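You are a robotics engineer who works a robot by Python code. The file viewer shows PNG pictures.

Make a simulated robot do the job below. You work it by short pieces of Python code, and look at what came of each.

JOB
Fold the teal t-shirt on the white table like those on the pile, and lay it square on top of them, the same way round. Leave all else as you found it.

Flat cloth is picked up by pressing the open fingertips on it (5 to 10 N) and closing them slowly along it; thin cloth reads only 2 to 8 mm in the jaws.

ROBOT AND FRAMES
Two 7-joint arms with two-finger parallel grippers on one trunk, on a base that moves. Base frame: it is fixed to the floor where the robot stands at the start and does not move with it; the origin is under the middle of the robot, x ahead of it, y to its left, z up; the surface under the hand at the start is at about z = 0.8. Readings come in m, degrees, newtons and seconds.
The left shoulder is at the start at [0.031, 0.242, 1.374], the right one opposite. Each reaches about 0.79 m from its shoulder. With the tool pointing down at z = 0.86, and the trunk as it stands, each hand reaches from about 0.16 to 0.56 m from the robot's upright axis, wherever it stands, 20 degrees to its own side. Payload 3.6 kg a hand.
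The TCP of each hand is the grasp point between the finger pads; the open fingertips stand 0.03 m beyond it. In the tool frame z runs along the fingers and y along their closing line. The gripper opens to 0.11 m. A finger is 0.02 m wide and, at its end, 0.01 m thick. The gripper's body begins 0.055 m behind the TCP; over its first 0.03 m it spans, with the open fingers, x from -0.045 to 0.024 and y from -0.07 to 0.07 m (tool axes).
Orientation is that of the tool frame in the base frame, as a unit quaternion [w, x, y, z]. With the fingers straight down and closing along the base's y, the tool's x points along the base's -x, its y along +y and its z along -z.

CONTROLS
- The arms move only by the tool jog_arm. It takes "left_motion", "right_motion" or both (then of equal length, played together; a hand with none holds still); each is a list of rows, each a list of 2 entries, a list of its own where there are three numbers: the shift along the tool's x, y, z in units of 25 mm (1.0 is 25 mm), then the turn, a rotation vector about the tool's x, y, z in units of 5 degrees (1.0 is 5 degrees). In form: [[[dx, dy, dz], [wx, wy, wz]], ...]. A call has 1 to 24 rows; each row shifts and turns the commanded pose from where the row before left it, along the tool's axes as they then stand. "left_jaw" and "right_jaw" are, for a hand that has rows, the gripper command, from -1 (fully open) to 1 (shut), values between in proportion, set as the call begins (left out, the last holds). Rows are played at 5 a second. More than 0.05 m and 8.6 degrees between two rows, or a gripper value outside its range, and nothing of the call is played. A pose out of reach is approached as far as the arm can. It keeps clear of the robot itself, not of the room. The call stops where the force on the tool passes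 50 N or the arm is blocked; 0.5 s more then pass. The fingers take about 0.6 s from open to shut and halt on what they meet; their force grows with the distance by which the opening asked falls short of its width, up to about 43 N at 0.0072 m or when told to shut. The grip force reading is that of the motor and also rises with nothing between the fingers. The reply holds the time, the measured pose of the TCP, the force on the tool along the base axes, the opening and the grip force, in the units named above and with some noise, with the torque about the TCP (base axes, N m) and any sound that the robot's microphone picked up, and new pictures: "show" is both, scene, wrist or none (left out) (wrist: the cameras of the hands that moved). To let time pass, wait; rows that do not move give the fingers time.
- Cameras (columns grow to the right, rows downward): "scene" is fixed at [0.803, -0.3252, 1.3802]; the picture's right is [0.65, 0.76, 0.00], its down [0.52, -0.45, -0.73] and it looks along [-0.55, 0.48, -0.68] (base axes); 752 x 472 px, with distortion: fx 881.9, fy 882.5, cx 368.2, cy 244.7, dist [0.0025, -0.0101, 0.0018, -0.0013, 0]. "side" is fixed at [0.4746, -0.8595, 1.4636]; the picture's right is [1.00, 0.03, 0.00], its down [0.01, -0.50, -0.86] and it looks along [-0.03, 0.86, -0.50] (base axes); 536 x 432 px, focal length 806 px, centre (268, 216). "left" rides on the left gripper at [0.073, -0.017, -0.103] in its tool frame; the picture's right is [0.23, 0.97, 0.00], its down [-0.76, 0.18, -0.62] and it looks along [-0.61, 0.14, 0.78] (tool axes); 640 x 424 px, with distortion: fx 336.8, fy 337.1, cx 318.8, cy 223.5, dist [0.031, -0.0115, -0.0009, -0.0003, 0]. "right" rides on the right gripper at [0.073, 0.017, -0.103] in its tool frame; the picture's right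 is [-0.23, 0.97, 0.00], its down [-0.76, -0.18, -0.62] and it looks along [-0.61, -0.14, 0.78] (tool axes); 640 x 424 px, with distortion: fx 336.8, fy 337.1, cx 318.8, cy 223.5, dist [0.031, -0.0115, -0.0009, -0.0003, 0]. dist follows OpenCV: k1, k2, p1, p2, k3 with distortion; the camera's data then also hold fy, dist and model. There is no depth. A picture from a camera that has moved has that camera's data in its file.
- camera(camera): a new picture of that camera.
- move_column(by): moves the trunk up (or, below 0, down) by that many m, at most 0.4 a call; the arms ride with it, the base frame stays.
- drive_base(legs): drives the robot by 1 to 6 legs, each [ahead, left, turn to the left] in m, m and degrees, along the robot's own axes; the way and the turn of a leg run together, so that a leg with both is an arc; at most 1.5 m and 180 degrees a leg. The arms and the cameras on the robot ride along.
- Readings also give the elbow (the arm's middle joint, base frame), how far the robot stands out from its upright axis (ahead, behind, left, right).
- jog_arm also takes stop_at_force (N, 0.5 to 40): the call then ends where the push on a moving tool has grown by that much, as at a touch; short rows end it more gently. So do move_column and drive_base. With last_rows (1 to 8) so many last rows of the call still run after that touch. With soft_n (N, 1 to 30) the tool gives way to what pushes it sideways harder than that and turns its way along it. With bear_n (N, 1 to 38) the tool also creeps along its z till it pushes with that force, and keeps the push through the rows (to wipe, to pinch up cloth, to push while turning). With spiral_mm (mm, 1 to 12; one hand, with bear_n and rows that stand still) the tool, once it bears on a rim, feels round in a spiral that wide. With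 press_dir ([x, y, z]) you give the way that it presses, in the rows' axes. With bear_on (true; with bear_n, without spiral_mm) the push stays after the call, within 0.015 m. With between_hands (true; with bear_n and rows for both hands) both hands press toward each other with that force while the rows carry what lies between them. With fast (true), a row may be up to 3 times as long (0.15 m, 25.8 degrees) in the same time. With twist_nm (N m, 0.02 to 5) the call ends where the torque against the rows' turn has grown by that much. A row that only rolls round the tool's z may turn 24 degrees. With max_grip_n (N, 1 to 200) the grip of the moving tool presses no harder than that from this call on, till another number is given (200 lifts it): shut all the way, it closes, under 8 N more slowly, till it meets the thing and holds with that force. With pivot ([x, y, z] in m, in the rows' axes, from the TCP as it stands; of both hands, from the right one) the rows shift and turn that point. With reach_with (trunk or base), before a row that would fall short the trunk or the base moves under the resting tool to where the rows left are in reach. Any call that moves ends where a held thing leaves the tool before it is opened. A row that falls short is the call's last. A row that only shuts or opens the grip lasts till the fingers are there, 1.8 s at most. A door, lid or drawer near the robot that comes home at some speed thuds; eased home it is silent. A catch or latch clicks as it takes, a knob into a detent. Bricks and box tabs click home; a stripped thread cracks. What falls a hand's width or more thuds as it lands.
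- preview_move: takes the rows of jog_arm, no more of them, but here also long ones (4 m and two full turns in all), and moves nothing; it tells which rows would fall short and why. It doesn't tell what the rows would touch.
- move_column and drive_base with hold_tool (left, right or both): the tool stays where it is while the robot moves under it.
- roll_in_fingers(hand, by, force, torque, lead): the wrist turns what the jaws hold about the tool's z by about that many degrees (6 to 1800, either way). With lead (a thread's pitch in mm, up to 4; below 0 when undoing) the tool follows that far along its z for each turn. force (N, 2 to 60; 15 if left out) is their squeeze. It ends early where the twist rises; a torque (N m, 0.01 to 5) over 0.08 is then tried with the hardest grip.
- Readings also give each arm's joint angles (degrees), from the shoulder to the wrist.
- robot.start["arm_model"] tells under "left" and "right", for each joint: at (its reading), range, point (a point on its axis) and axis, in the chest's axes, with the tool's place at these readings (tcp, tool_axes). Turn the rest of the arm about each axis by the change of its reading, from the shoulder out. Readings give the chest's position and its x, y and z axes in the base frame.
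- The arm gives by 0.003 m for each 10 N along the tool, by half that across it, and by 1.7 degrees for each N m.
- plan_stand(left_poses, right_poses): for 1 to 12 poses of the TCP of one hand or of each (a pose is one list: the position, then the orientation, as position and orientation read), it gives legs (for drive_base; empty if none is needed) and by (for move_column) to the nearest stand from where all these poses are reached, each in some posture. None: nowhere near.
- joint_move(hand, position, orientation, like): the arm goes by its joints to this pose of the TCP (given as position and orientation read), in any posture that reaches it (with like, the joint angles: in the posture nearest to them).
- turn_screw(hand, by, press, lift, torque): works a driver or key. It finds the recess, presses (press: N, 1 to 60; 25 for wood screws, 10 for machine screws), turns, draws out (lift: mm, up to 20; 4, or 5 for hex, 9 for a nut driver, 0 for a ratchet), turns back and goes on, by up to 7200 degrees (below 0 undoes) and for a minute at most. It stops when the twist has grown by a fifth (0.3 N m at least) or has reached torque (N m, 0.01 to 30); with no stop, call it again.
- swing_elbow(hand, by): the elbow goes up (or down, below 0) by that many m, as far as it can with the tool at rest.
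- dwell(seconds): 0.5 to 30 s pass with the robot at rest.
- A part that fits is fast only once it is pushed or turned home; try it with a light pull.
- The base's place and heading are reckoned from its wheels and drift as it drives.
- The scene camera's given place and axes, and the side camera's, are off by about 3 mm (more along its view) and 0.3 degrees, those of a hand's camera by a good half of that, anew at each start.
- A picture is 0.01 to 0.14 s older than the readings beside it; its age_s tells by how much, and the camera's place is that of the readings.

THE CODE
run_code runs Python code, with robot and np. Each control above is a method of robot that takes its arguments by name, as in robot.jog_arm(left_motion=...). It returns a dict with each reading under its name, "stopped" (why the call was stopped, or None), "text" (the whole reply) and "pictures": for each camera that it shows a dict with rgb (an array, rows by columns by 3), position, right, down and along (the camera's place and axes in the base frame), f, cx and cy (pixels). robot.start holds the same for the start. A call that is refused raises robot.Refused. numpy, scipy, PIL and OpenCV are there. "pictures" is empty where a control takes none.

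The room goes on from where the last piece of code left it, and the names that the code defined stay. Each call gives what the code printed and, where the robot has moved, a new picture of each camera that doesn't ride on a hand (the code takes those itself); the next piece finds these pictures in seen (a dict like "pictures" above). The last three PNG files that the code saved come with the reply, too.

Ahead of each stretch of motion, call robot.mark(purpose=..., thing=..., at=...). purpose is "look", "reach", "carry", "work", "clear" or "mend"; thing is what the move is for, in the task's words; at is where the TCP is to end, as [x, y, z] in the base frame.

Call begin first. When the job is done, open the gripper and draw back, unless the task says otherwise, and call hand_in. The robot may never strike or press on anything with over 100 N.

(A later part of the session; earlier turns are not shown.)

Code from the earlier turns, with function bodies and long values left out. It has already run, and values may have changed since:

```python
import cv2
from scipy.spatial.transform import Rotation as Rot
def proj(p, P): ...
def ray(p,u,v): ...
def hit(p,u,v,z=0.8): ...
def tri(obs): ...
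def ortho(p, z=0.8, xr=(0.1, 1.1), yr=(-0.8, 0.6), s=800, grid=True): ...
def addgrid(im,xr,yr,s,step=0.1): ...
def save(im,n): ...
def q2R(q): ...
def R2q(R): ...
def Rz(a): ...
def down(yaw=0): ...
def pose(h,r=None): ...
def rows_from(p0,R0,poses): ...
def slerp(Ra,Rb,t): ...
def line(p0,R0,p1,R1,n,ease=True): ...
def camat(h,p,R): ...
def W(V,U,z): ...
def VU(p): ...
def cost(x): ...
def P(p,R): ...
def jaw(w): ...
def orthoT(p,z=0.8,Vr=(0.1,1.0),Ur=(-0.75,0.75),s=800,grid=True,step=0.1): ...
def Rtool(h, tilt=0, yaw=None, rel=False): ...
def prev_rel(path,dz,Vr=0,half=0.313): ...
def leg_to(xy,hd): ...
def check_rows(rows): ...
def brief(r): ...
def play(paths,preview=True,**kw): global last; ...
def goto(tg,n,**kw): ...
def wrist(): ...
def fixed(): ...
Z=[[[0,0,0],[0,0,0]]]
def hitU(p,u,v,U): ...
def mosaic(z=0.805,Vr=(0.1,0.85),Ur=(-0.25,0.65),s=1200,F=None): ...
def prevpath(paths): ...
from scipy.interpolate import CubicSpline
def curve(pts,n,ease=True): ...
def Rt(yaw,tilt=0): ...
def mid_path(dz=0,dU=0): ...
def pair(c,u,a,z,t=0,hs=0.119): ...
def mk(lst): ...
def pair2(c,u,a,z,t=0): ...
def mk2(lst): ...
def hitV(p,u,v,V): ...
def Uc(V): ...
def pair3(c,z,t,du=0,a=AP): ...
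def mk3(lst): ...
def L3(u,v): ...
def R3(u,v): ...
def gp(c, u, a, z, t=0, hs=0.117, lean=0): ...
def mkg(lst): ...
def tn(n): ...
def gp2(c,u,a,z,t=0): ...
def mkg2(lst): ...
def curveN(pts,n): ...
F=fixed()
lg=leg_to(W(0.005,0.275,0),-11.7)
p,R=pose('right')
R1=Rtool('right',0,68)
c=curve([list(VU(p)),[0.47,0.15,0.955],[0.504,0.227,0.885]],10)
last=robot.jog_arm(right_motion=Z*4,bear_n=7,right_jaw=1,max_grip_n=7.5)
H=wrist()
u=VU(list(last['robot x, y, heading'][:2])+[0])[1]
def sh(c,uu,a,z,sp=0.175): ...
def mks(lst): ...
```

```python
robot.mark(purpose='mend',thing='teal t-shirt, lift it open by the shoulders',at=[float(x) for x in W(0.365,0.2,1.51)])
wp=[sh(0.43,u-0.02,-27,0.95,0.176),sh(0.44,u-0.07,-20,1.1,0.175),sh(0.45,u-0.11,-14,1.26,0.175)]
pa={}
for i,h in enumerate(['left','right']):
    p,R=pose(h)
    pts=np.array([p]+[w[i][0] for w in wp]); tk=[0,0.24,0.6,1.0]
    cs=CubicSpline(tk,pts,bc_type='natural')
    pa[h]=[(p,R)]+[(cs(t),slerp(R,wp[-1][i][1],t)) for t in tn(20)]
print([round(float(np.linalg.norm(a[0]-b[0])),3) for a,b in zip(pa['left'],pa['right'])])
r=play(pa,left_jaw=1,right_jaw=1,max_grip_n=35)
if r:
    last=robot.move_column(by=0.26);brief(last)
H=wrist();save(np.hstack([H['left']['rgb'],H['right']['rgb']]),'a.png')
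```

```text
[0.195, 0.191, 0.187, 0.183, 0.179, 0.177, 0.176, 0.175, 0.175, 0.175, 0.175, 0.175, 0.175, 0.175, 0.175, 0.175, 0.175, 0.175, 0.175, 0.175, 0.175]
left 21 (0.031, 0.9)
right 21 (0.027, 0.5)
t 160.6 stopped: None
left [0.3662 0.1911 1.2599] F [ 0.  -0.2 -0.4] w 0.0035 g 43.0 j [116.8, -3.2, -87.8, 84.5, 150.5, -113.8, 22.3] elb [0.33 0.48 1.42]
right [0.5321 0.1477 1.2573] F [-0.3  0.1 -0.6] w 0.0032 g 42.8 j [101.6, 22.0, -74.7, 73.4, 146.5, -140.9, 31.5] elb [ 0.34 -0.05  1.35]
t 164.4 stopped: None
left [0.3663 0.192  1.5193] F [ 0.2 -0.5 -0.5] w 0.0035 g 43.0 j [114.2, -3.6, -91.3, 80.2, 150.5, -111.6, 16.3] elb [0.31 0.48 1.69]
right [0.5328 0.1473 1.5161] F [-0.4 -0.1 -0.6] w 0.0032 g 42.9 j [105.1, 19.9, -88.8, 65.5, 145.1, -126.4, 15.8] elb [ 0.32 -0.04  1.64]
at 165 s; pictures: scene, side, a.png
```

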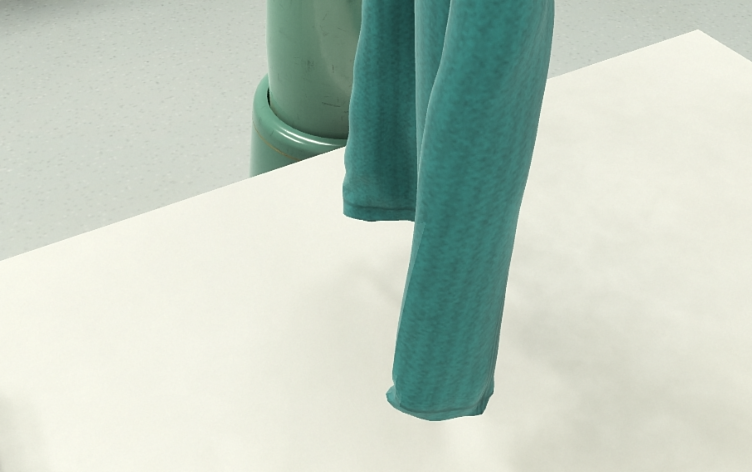

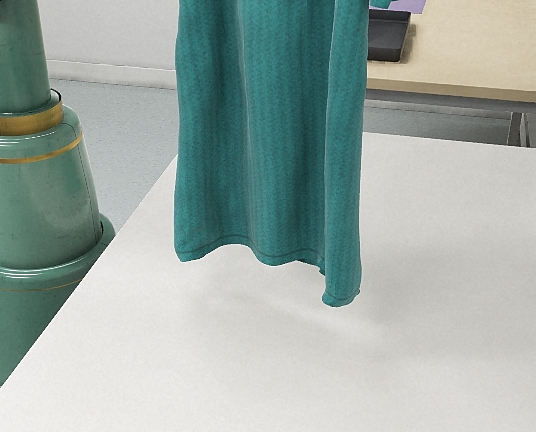

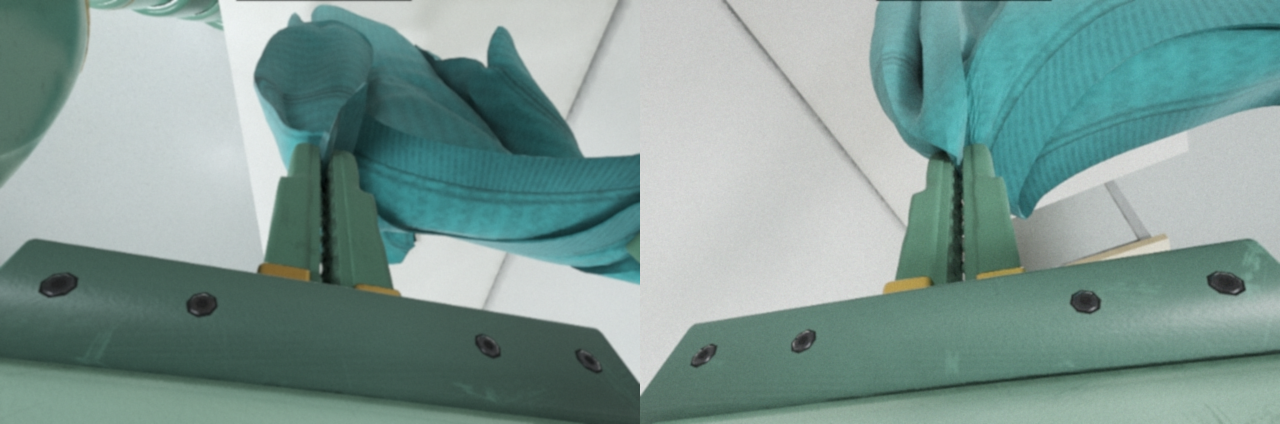

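```python
F=fixed()
a=cv2.resize(F['scene']['rgb'][130:440,320:560],None,fx=3,fy=3,interpolation=cv2.INTER_CUBIC)
b=cv2.resize(F['side']['rgb'][165:320,160:380],None,fx=6,fy=6,interpolation=cv2.INTER_CUBIC)
save(a,'a.png');save(b,'b.png')
for n,s,d in [('near front',(345,214),(182,261)),('far front',(388,398),(324,301)),('far mid',(435,421),(340,307)),('far back',(484,413),(358,294))]:
    X,e=tri([(F['scene'],*s),(F['side'],*d)]);print(n,np.round(VU(X),3),e)
for uv in [(176,252),(185,261),(205,254),(230,244),(250,247),(260,260),(275,265),(298,260),(318,266),(325,275),(323,300),(338,307),(358,294)]:
    print(uv,np.round(VU(hit(F['side'],*uv,0.835)),3))
for uv in [(345,214),(375,221),(413,220),(388,398),(435,421),(484,413),(493,392)]:
    print('scene',uv,np.round(VU(hit(F['scene'],*uv,0.835)),3))
save(cv2.resize(H['left']['rgb'][0:290,230:640],None,fx=3,fy=3,interpolation=cv2.INTER_CUBIC),'c.png')
```

```text
near front [0.313 0.121 0.855] [array([-0., -1.]), array([0.3, 0.6])]
far front [0.523 0.044 0.877] [array([-0.2, -3.5]), array([1.3, 1.6])]
far mid [0.539 0.075 0.849] [array([-0.2, -3.4]), array([1.3, 1.5])]
far back [0.556 0.106 0.852] [array([0.1, 0.6]), array([-0.2, -0.3])]
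(176, 252) [0.285 0.172 0.835]
(185, 261) [0.305 0.152 0.835]
(205, 254) [0.328 0.176 0.835]
(230, 244) [0.355 0.21  0.835]
(250, 247) [0.386 0.209 0.835]
(260, 260) [0.408 0.179 0.835]
(275, 265) [0.431 0.172 0.835]
(298, 260) [0.46  0.192 0.835]
(318, 266) [0.49  0.183 0.835]
(325, 275) [0.504 0.164 0.835]
(323, 300) [0.511 0.106 0.835]
(338, 307) [0.533 0.095 0.835]
(358, 294) [0.554 0.13  0.835]
scene (345, 214) [0.293 0.131 0.835]
scene (375, 221) [0.316 0.151 0.835]
scene (413, 220) [0.332 0.183 0.835]
scene (388, 398) [0.498 0.059 0.835]
scene (435, 421) [0.534 0.079 0.835]
scene (484, 413) [0.546 0.115 0.835]
scene (493, 392) [0.533 0.133 0.835]
at 169 s; pictures: a.png, b.png, c.png
```

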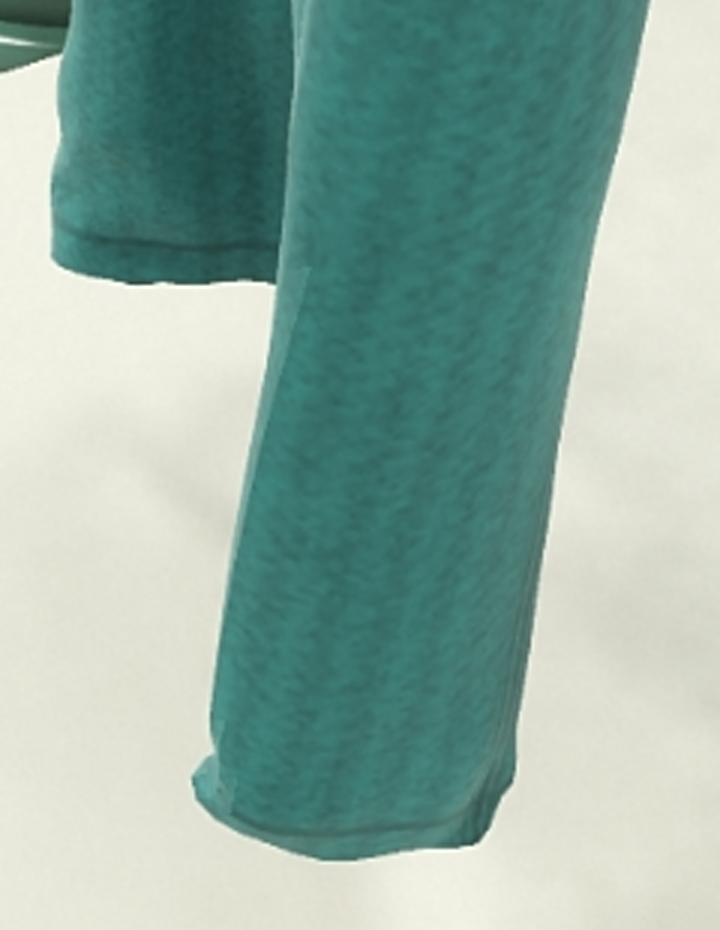

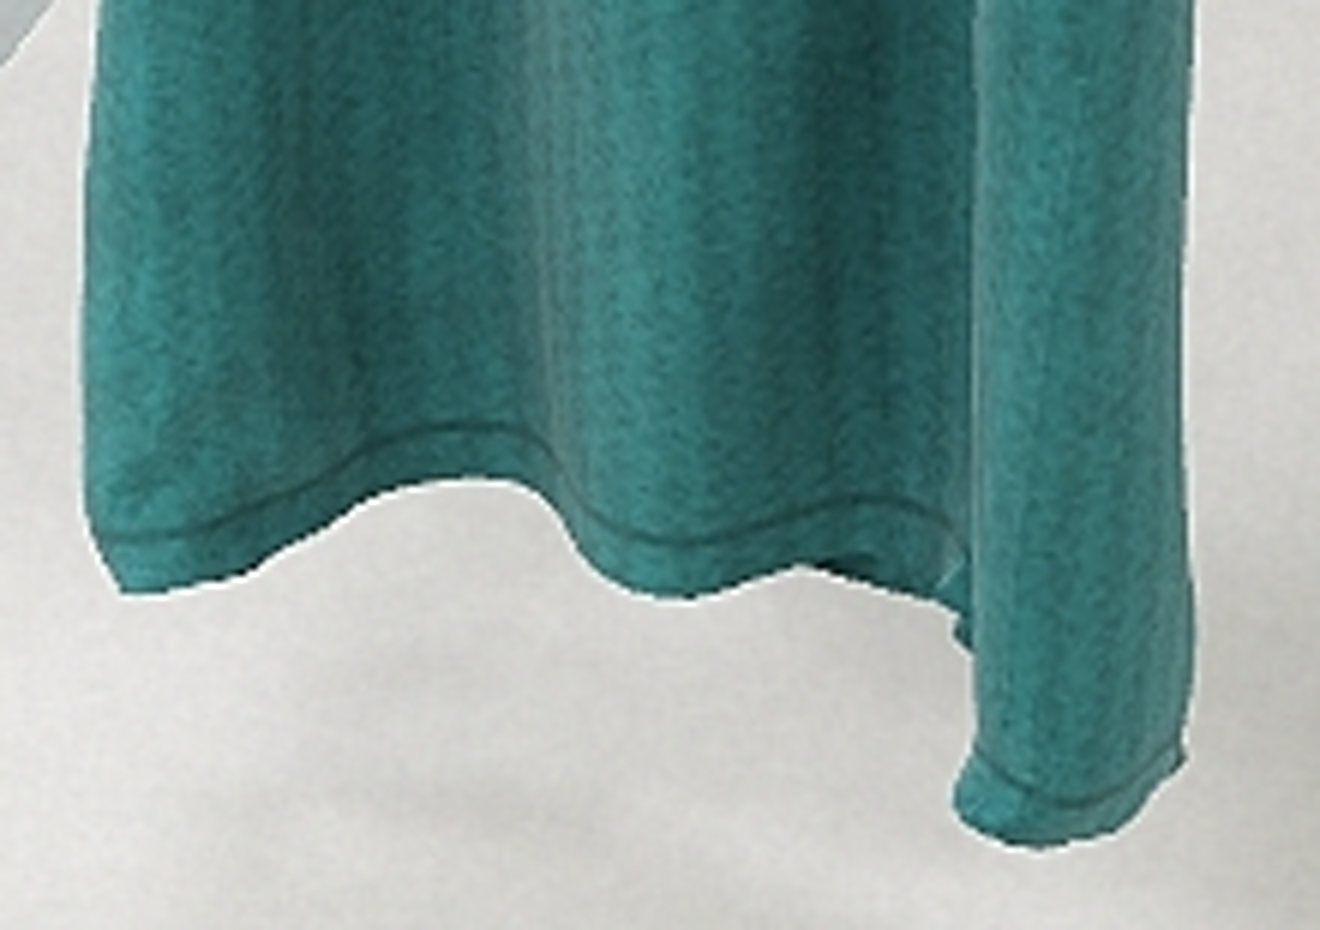

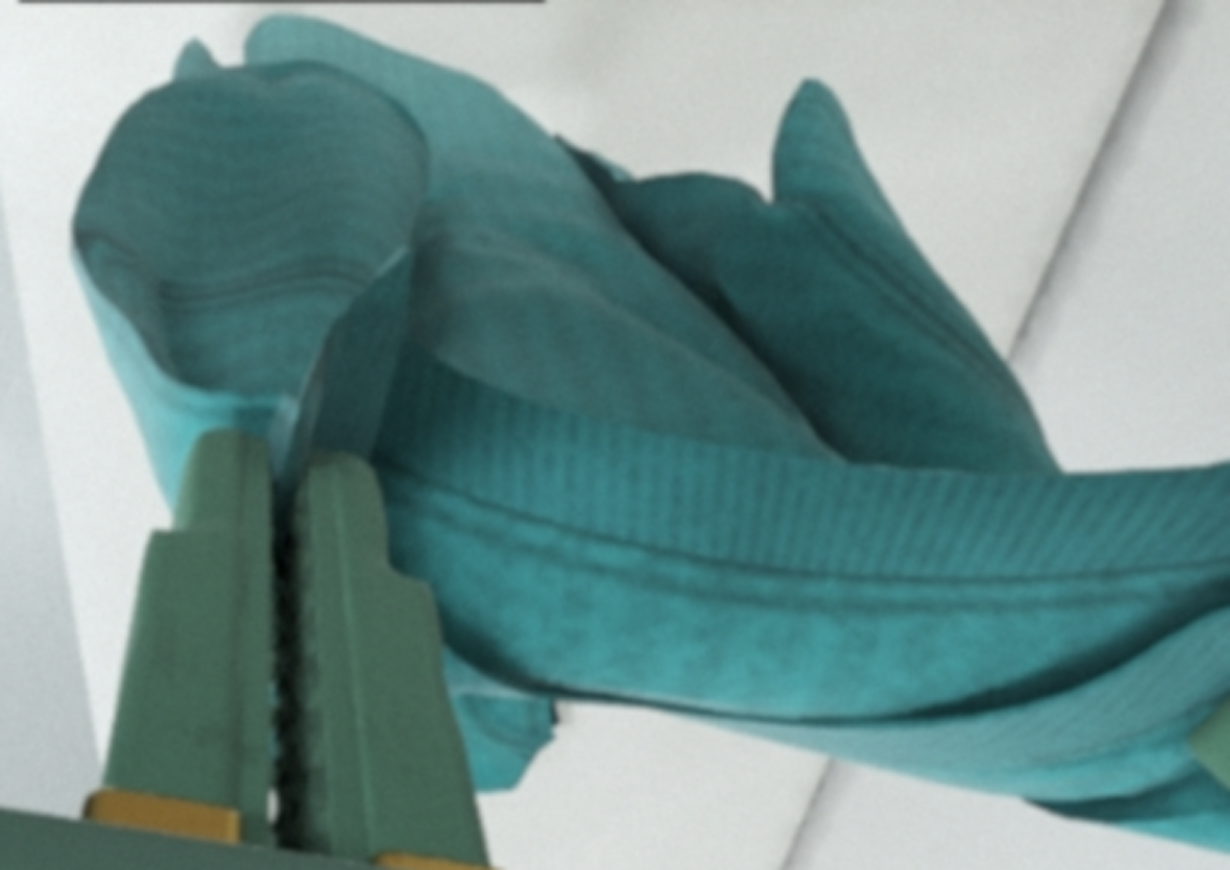

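```python
robot.mark(purpose='mend',thing='teal t-shirt, lay the hem on the table',at=[float(x) for x in W(0.33,0.40,1.21)])
c=curve([[0.45,u-0.11,1.518],[0.447,u-0.095,1.47],[0.43,u+0.0,1.35],[0.41,u+0.105,1.22]],18)
P_=mks([(x[0],x[1],-14,x[2],0.174) for x in c]);print(prevpath(P_))
r=play(P_)
F=fixed();save(mosaic(0.81,(0.15,0.7),(-0.05,0.55),1600,F),'b.png')
```

```text
every row is in reach
left 18 (0.027, 0.1)
right 18 (0.027, 0.4)
t 172.9 stopped: None
left [0.3247 0.4053 1.2201] F [ 0.5 -0.3 -0.5] w 0.0035 g 43.0 j [78.9, 34.6, -108.5, 118.8, 94.6, -86.9, 10.2] elb [0.29 0.68 1.5 ]
right [0.4941 0.3643 1.2206] F [-0.4 -0.2 -0.4] w 0.0032 g 42.6 j [72.7, -16.3, -92.4, 35.6, 105.7, -93.1, 5.2] elb [0.3  0.16 1.48]
at 173 s; pictures: scene, side, b.png
```

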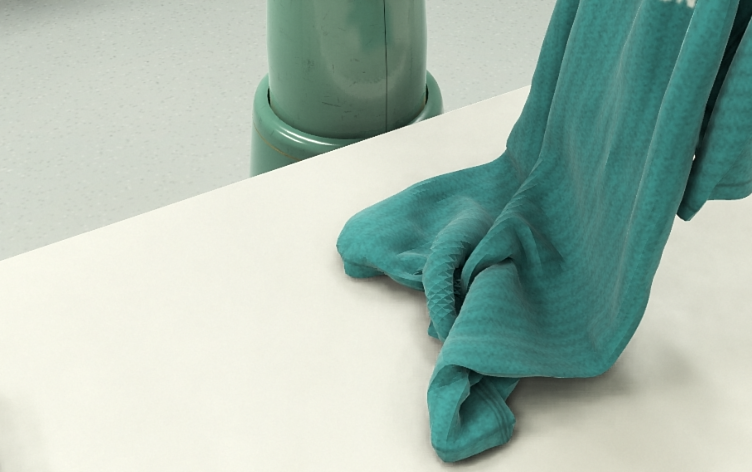

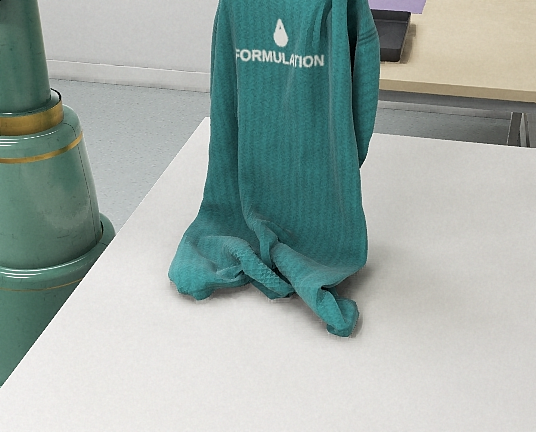

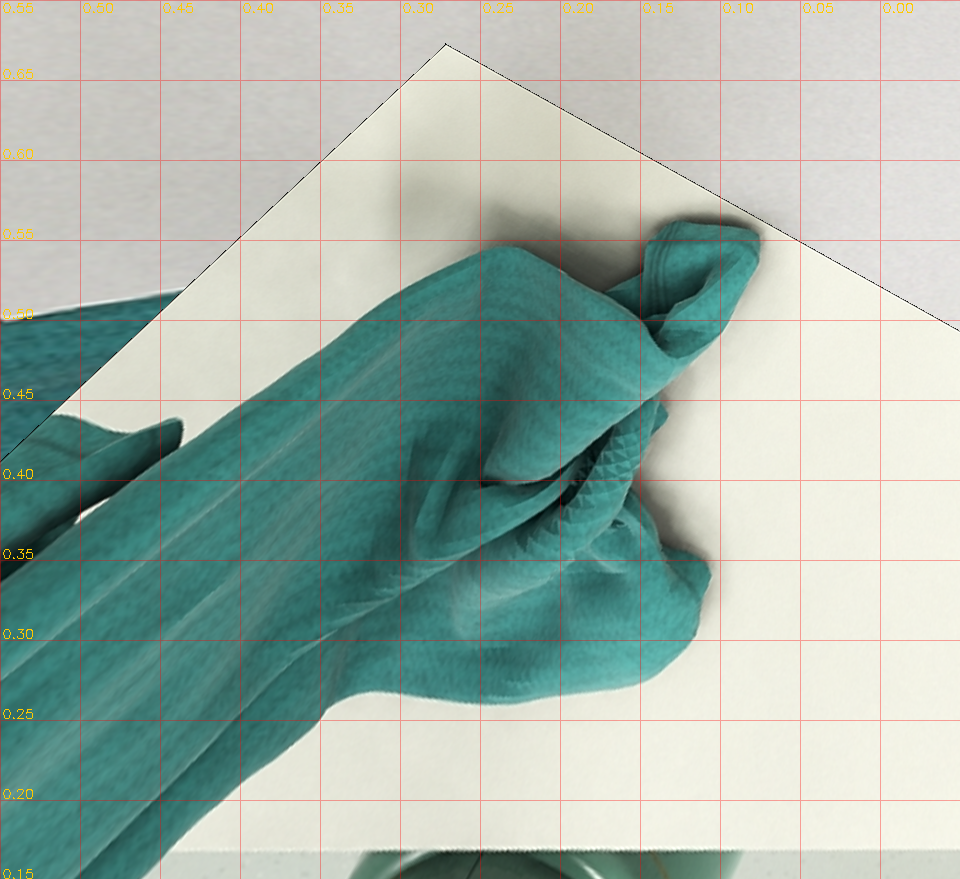

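```python
def Rside(t,yaw=90,az=0):
    # tool leaning toward -U by t degrees (fingers point down and toward +U), turned by az about the vertical
    return Rz(-11.7+az)*Rot.from_euler('x',t,degrees=True)*down(yaw)
print(np.round(VU(Rside(45).apply([0,0,1])),2))
for dz in [-0.16,-0.2,-0.24]:
  for ur in [0.05,0.12]:
    P_={'left':[(W(0.36,u+0.12,1.35),Rtool('left',0,-100)),(W(0.42,u+ur,1.53),Rtool('left')),(W(0.42,u+ur,1.53-dz),Rtool('left')),(W(0.42,u+ur,1.53-dz),Rtool('left')),(W(0.42,u+ur,1.53-dz),Rtool('left'))],
        'right':[(W(0.49,u-0.0,1.23),Rside(15)),(W(0.42,u+ur-0.2,1.2),Rside(45)),(W(0.42,u+ur-0.17,0.93-dz),Rside(50)),(W(0.42,u+ur-0.03,0.89-dz),Rside(50)),(W(0.46,u+ur-0.0,0.88-dz),Rside(50))]}
    print(dz,ur,prevpath(P_))
print(last['chest position'])
```

```text
[-0.    0.71 -0.71]
-0.16 0.05 left hand would fall short: row 3, 4, 5 (row 3: joint 5 at its end (1 is at the shoulder); short by 0.08 m and 0.0 degrees; another posture of the arm reaches the last pose; with reach_with the robot looks for a place from which the rows are in reach)
right hand would fall short: row 5 (row 5: the arm is stretched; short by 0.009 m and 0.0 degrees; the last pose is in reach with the trunk moved by -0.1 m; with reach_with the robot looks for a place from which the rows are in reach)
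-0.16 0.12 left hand would fall short: row 3, 4, 5 (row 3: joint 5 at its end (1 is at the shoulder); short by 0.087 m and 0.0 degrees; another posture of the arm reaches the last pose; with reach_with the robot looks for a place from which the rows are in reach)
right hand would fall short: row 5 (row 5: the arm is stretched; short by 0.032 m and 0.0 degrees; the last pose is in reach with the trunk moved by -0.15 m; with reach_with the robot looks for a place from which the rows are in reach)
-0.2 0.05 left hand would fall short: row 3, 4, 5 (row 3: joint 5 at its end (1 is at the shoulder); short by 0.121 m and 0.0 degrees; another posture of the arm reaches the last pose; with reach_with the robot looks for a place from which the rows are in reach)
-0.2 0.12 left hand would fall short: row 3, 4, 5 (row 3: joint 5 at its end (1 is at the shoulder); short by 0.127 m and 0.0 degrees; another posture of the arm reaches the last pose; with reach_with the robot looks for a place from which the rows are in reach)
right hand would fall short: row 5 (row 5: the arm is stretched; short by 0.003 m and 0.0 degrees; the last pose is in reach with the trunk moved by -0.1 m; with reach_with the robot looks for a place from which the rows are in reach)
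-0.24 0.05 left hand would fall short: row 3, 4, 5 (row 3: joint 5 at its end (1 is at the shoulder); short by 0.161 m and 0.0 degrees; another posture of the arm reaches the last pose; with reach_with the robot looks for a place from which the rows are in reach)
-0.24 0.12 left hand would fall short: row 3, 4, 5 (row 3: joint 5 at its end (1 is at the shoulder); short by 0.168 m and 0.0 degrees; another posture of the arm reaches the last pose; with reach_with the robot looks for a place from which the rows are in reach)
[0.0632, 0.2752, 1.5651]
at 175 s; pictures: scene, side
```

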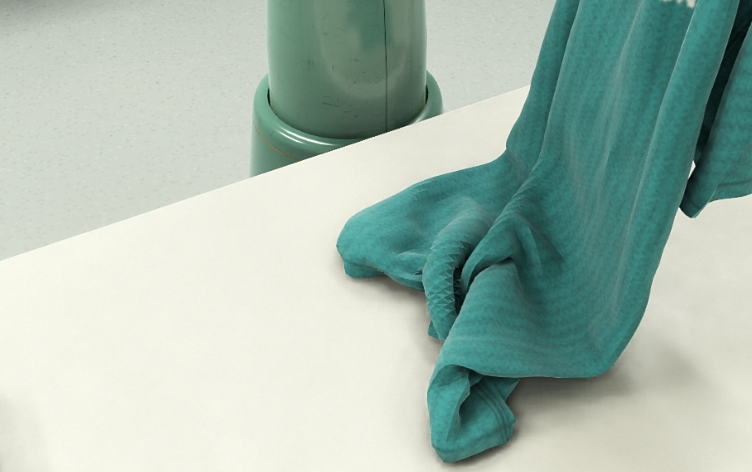

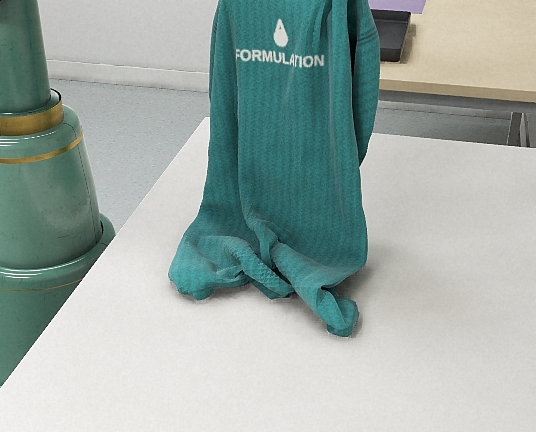

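```python
for dz in [-0.18,-0.24]:
  for tl in [-35,-50]:
    ur=0.06
    P_={'left':[(W(0.37,u+0.10,1.35),Rtool('left',-10,-98)),(W(0.43,u+ur,1.53),Rtool('left',tl)),(W(0.43,u+ur,1.53-dz/2),Rtool('left',tl)),(W(0.43,u+ur,1.53-dz),Rtool('left',tl)),(W(0.43,u+ur,1.53-dz),Rtool('left',tl))],
        'right':[(W(0.49,u-0.0,1.23),Rside(15)),(W(0.42,u+ur-0.2,1.2),Rside(45)),(W(0.42,u+ur-0.17,0.93-dz),Rside(50)),(W(0.42,u+ur-0.03,0.89-dz),Rside(50)),(W(0.47,u+ur-0.0,0.88-dz),Rside(50))]}
    print(dz,tl,prevpath(P_))
```

```text
-0.18 -35 right hand would fall short: row 5 (row 5: the arm is stretched; short by 0.005 m and 0.0 degrees; the last pose is in reach with the trunk moved by -0.1 m; with reach_with the robot looks for a place from which the rows are in reach)
-0.18 -50 right hand would fall short: row 5 (row 5: the arm is stretched; short by 0.005 m and 0.0 degrees; the last pose is in reach with the trunk moved by -0.1 m; with reach_with the robot looks for a place from which the rows are in reach)
-0.24 -35 every row is in reach
-0.24 -50 every row is in reach
at 175 s; pictures: scene, side
```

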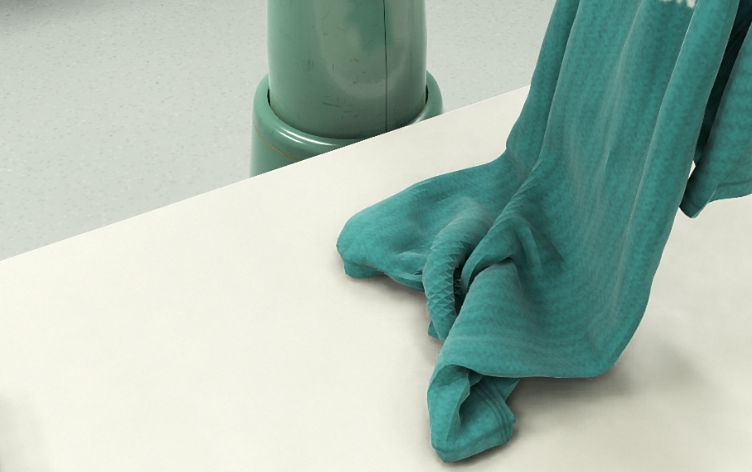

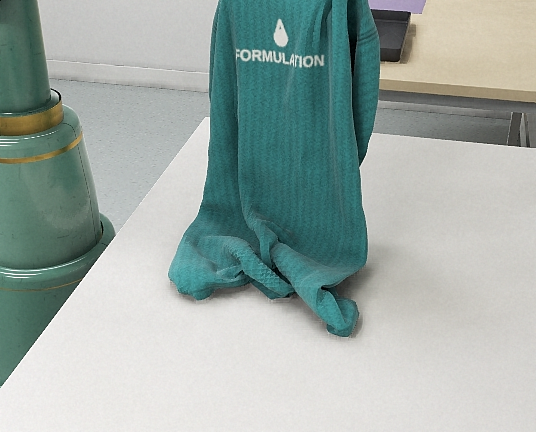

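```python
robot.mark(purpose='mend',thing='teal t-shirt, hang it from one shoulder to reach the hem',at=[float(x) for x in W(0.42,u-0.12,0.98)])
n=20
pl0,Rl0=pose('left');pr0,Rr0=pose('right')
cl=curve([list(VU(pl0)),[0.34,0.39,1.34],[0.38,0.365,1.47],[0.42,0.345,1.575]],n)
cr=curve([list(VU(pr0)),[0.495,0.30,1.25],[0.46,0.19,1.22],[0.42,0.13,1.19]],n)
pa={'left':[(pl0,Rl0)]*2+[(W(*x),slerp(Rl0,Rtool('left',-35),t**1.5)) for x,t in zip(cl,tn(n))],
    'right':[(pr0,Rr0),(pr0+W(0,0,0.008),Rr0)]+[(W(*x)+W(0,0,0.008),slerp(Rr0,Rside(45),t)) for x,t in zip(cr,tn(n))]}
r=play(pa,right_jaw=jaw(0.085))
if r:
    last=robot.move_column(by=-0.21,hold_tool='left');brief(last)
H=wrist();save(np.hstack([H['left']['rgb'],H['right']['rgb']]),'a.png')
```

```text
left 22 (0.024, 2.8)
right 22 (0.018, 3.0)
t 180.4 stopped: None
left [0.4195 0.3435 1.5756] F [ 0.7  0.1 -1. ] w 0.0035 g 42.7 j [123.6, 25.4, -93.4, 114.2, 120.2, -105.0, 31.8] elb [0.27 0.63 1.73]
right [0.421  0.1299 1.1982] F [-0.4 -0.3  1.1] w 0.085 g 0.0 j [45.0, 47.2, -68.4, 91.5, 118.4, -61.7, -50.4] elb [ 0.2  -0.17  1.41]
t 184.1 stopped: None
left [0.4197 0.3435 1.576 ] F [ 0.7  0.2 -1. ] w 0.0035 g 43.4 j [145.3, 16.8, -88.0, 79.8, 149.1, -124.6, 18.1] elb [0.22 0.59 1.6 ]
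right [0.4213 0.1295 0.989 ] F [-0.4  0.   1.2] w 0.085 g 0.0 j [37.1, 45.8, -55.0, 95.0, 112.8, -69.3, -45.2] elb [ 0.19 -0.17  1.17]
at 184 s; pictures: scene, side, a.png
```

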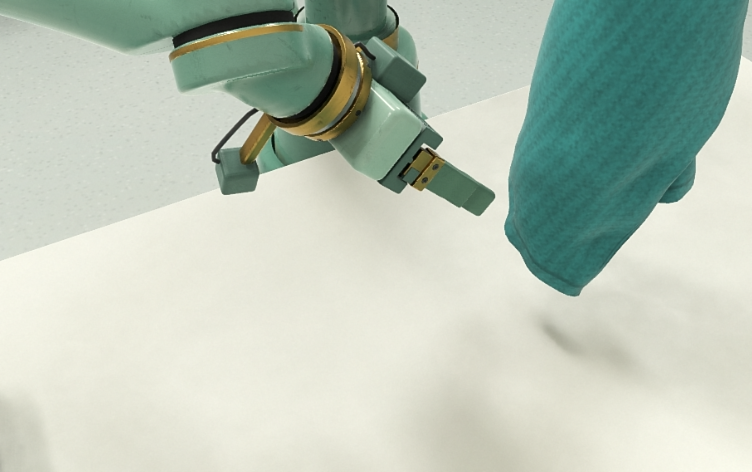

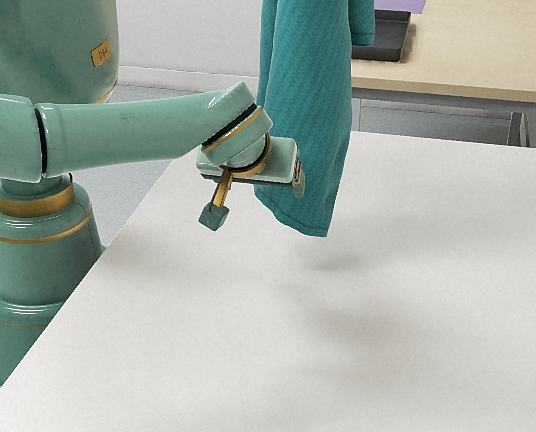

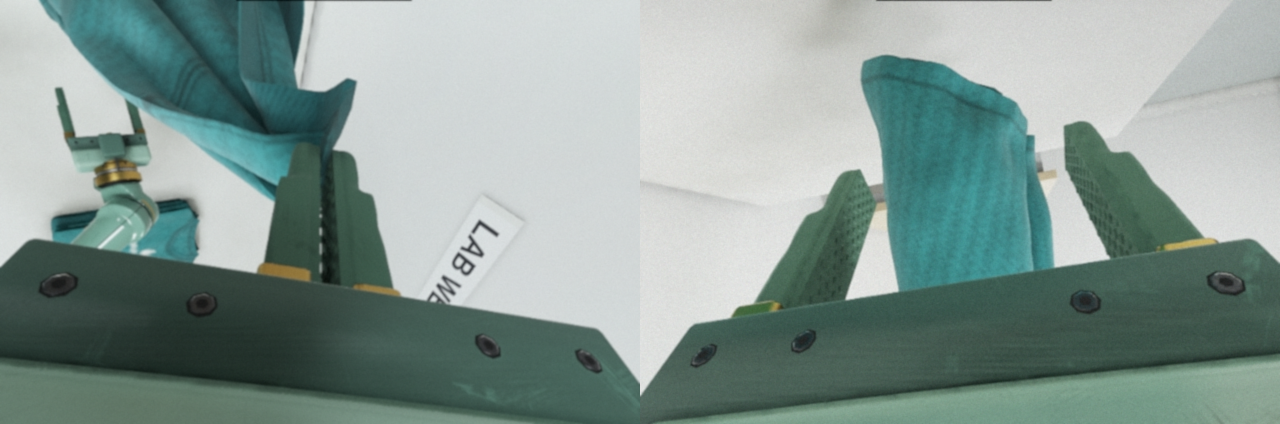

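```python
F=fixed();H=wrist()
tipL=np.array(last['left_position'])+pose('left')[1].apply([0,0,0.03])
for n,obs in [('low',[(F['scene'],578,295),(F['side'],326,236),(H['right'],226,61)]),('near',[(F['scene'],505,232),(F['side'],255,191),(H['right'],386,128)])]:
    X,e=tri(obs);print(n,np.round(VU(X),3),e,round(float(np.linalg.norm(X-tipL)),3))
X,e=tri([(F['scene'],690,196),(H['right'],395,136)]);print('back',np.round(VU(X),3),e,np.linalg.norm(X-tipL))
print(VU(tipL))
save(cv2.resize(F['scene']['rgb'][40:310,480:752],None,fx=4,fy=4,interpolation=cv2.INTER_CUBIC),'a.png')
save(cv2.resize(H['right']['rgb'][40:290,200:440],None,fx=4,fy=4,interpolation=cv2.INTER_CUBIC),'b.png')
a=cv2.resize(F['side']['rgb'][0:250,235:385],None,fx=4,fy=4,interpolation=cv2.INTER_CUBIC)
b=cv2.resize(H['left']['rgb'][0:250,30:370],None,fx=4,fy=4,interpolation=cv2.INTER_CUBIC)
save(np.hstack([a,b]),'c.png')
```

```text
low [0.49  0.248 0.843] [array([-1.1,  1.8]), array([-0.1,  1.6]), array([2.5, 5.3])] 0.717
near [0.398 0.224 0.908] [array([ -6.6, -47.3]), array([5.8, 8.1]), array([-31.1, -24.1])] 0.656
back [0.368 0.494 0.813] [array([ -7.8, -35.7]), array([-21.4, -14.9])] 0.7565743916107838
[0.43696472 0.34367603 1.55149855]
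at 184 s; pictures: a.png, b.png, c.png
```

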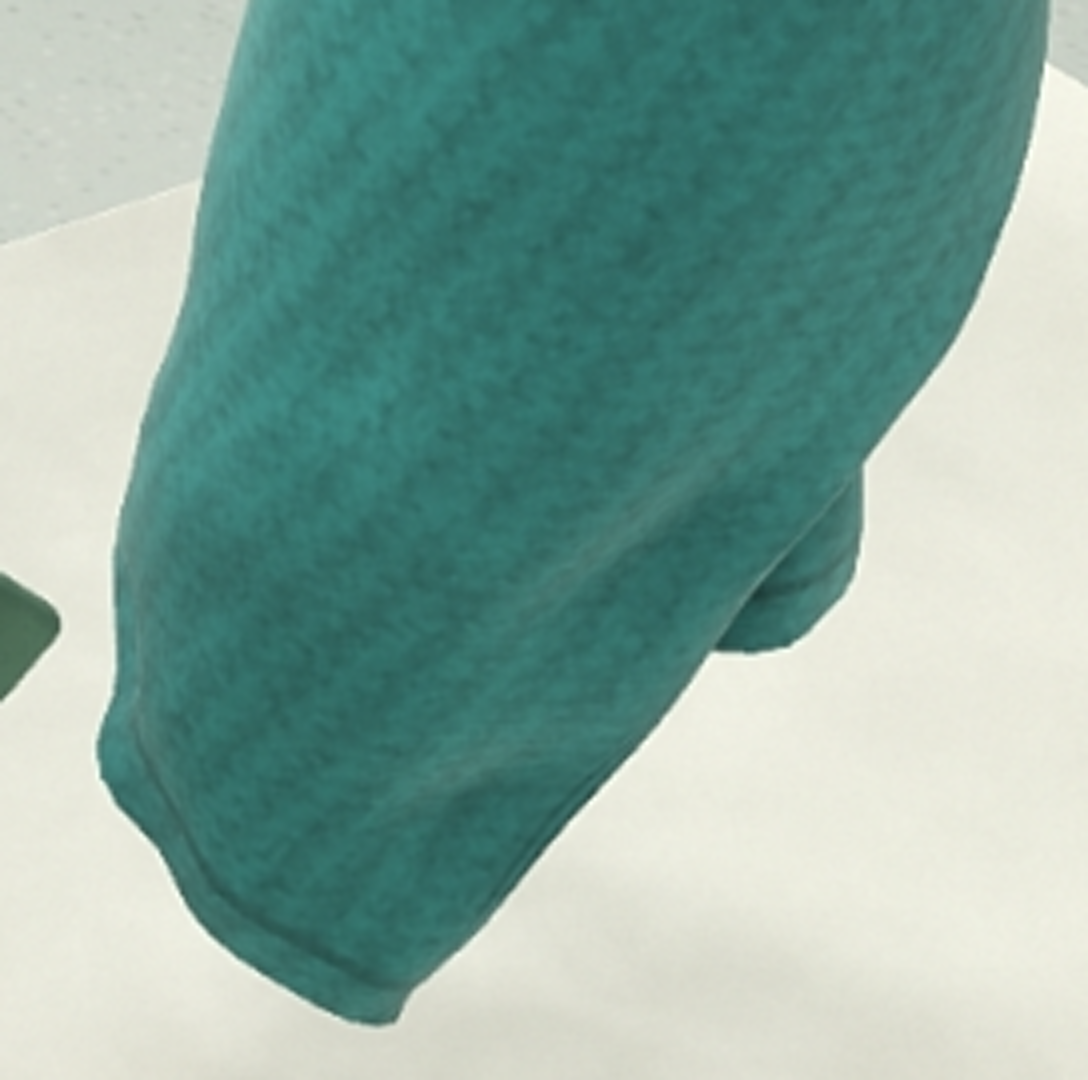

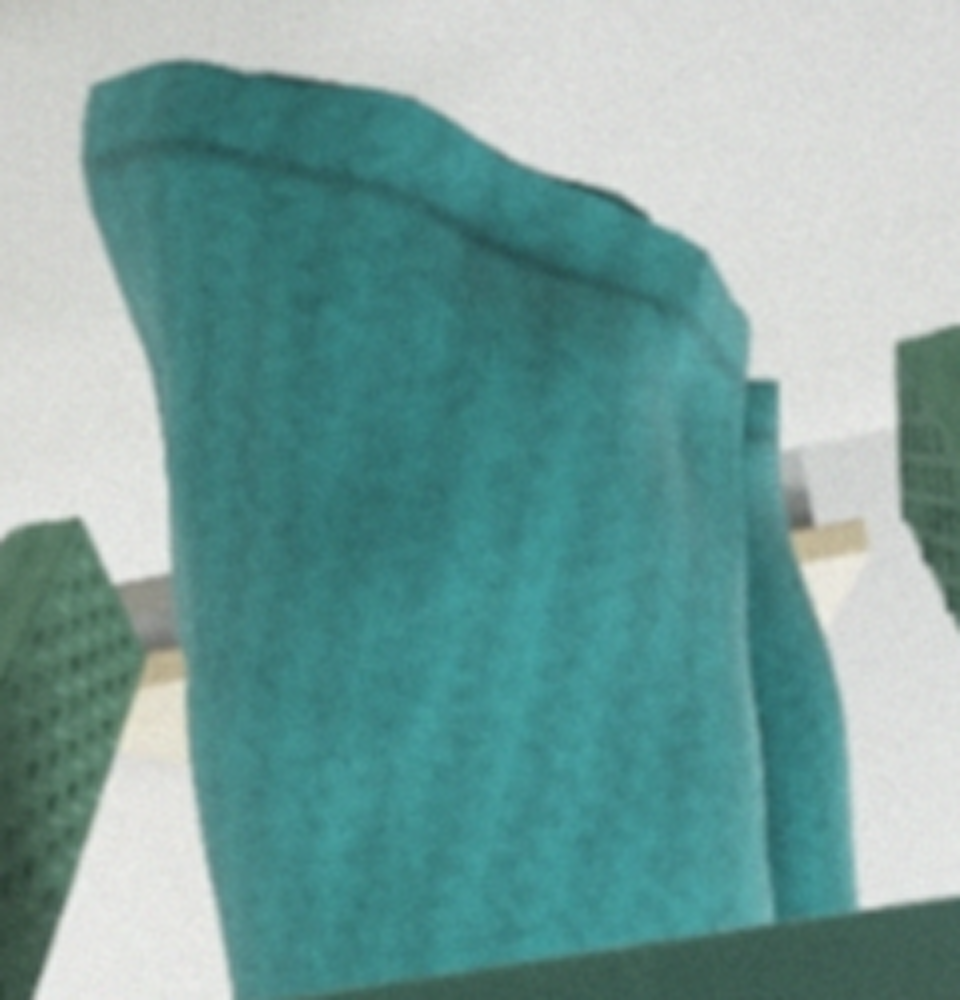

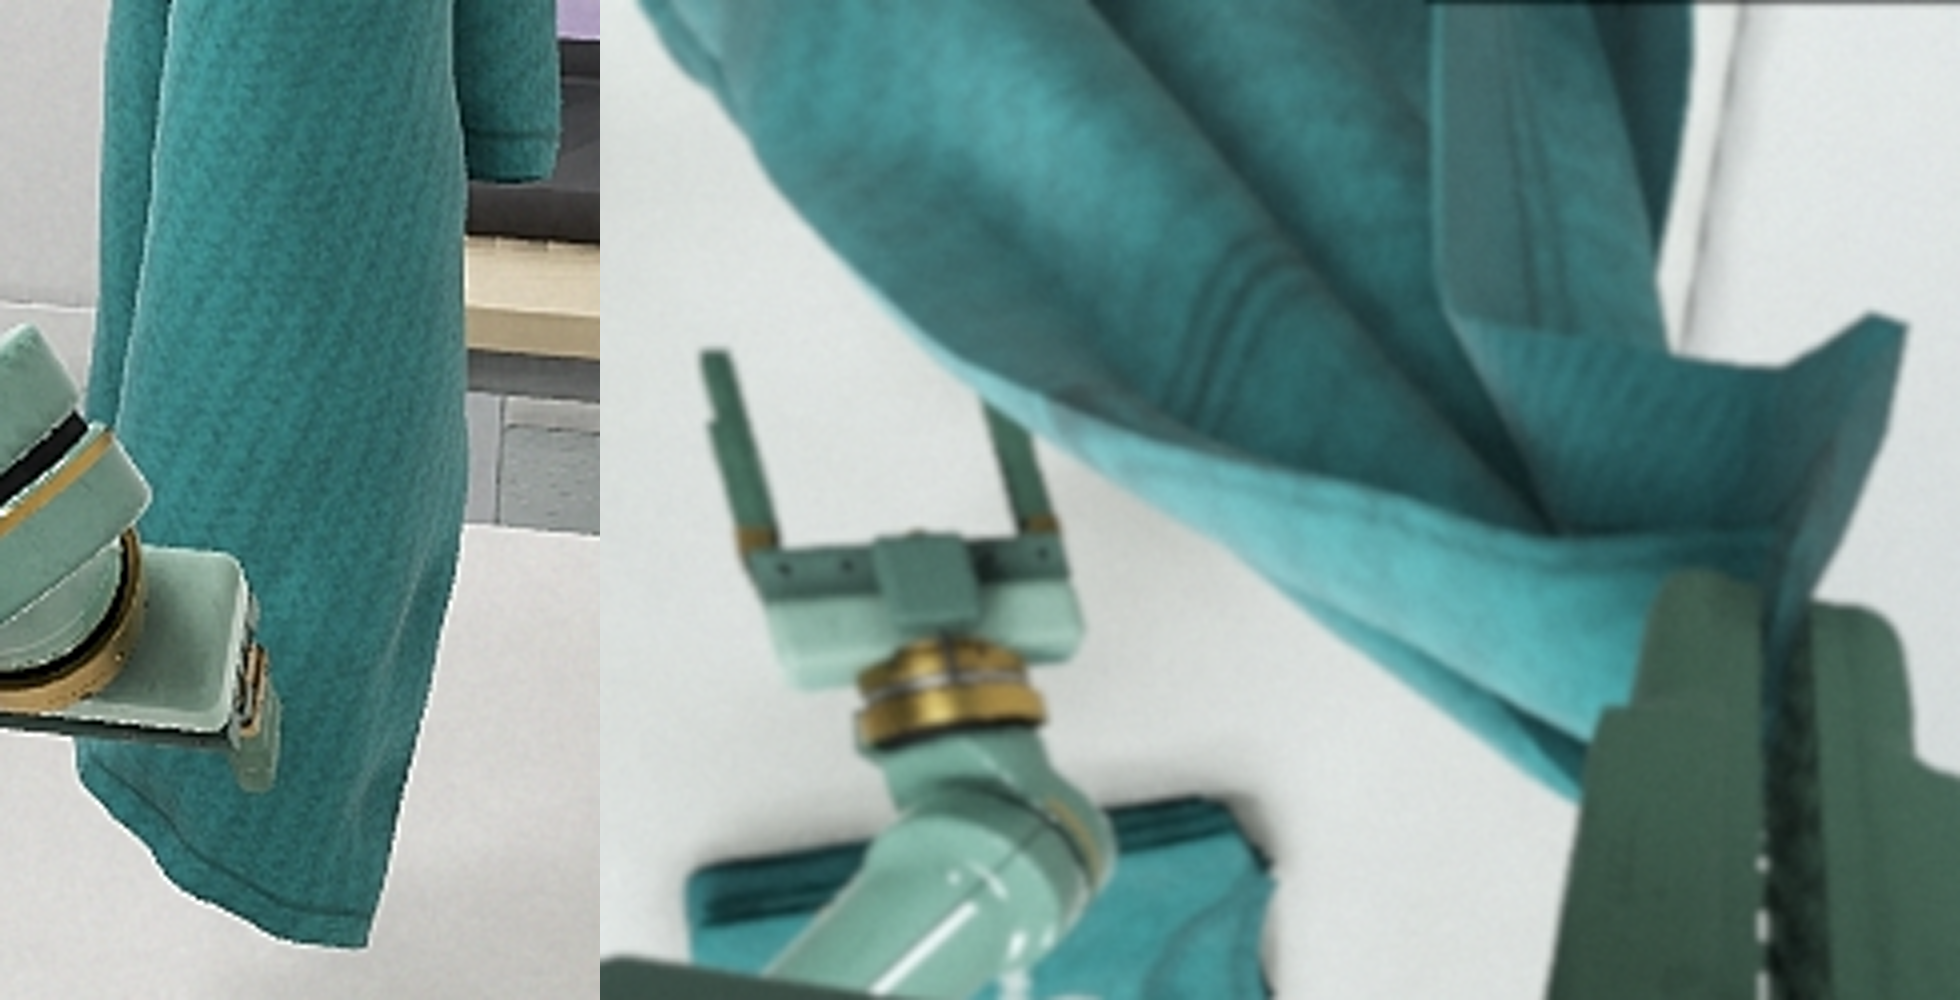

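```python
def tealmask(rgb):
    a=cv2.GaussianBlur(rgb,(0,0),0.8).astype(float);R_,G_,B_=a[...,0],a[...,1],a[...,2]
    return ((R_<0.72*G_)&(B_>0.88*G_)&(G_>40)).astype(np.uint8)*255
ims=[]
for z in [0.87,0.895,0.92]:
    ch=[]
    for p in [F['scene'],F['side'],H['right']]:
        q=dict(p);m=tealmask(p['rgb']);q['rgb']=np.dstack([m]*3)
        ch.append(orthoT(q,z,(0.3,0.58),(0.18,0.46),1800,grid=False)[...,0])
    ims.append(addgrid(np.dstack(ch),(0.3,0.58),(0.18,0.46),1800,0.05))
save(np.hstack(ims),'a.png')
```

```text
at 184 s; pictures: a.png
```

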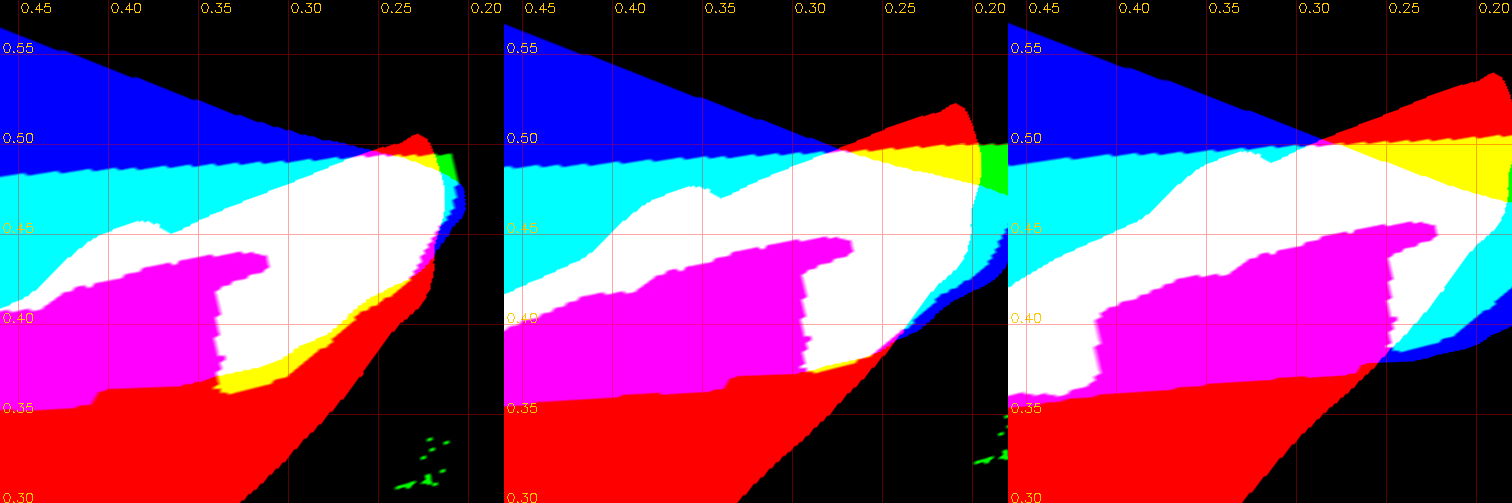

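```python
robot.mark(purpose='mend',thing='teal t-shirt, take the hanging hem',at=[float(x) for x in W(0.428,0.272,0.938)])
p,R=pose('right')
c=curve([list(VU(p)),[0.427,0.19,0.955],[0.428,0.272,0.938]],10)
r=play({'right':[(W(*x),slerp(R,Rside(60),min(1,t*1.3))) for x,t in zip(c,tn(10))]},right_jaw=-1)
H=wrist();save(cv2.resize(H['right']['rgb'],None,fx=2,fy=2,interpolation=cv2.INTER_CUBIC),'a.png')
```

```text
right 10 (0.019, 2.5)
t 187.0 stopped: None
left [0.4196 0.3435 1.5755] F [ 1.   0.1 -1. ] w 0.0035 g 43.0 j [145.3, 16.9, -88.0, 79.9, 149.1, -124.5, 18.1] elb [0.22 0.59 1.6 ]
right [0.4275 0.2725 0.9381] F [-0.6 -0.2  1.3] w 0.1099 g 0.0 j [31.7, 22.4, -53.3, 76.1, 112.1, -59.7, -61.6] elb [ 0.2  -0.06  1.1 ]
at 187 s; pictures: scene, side, a.png
```

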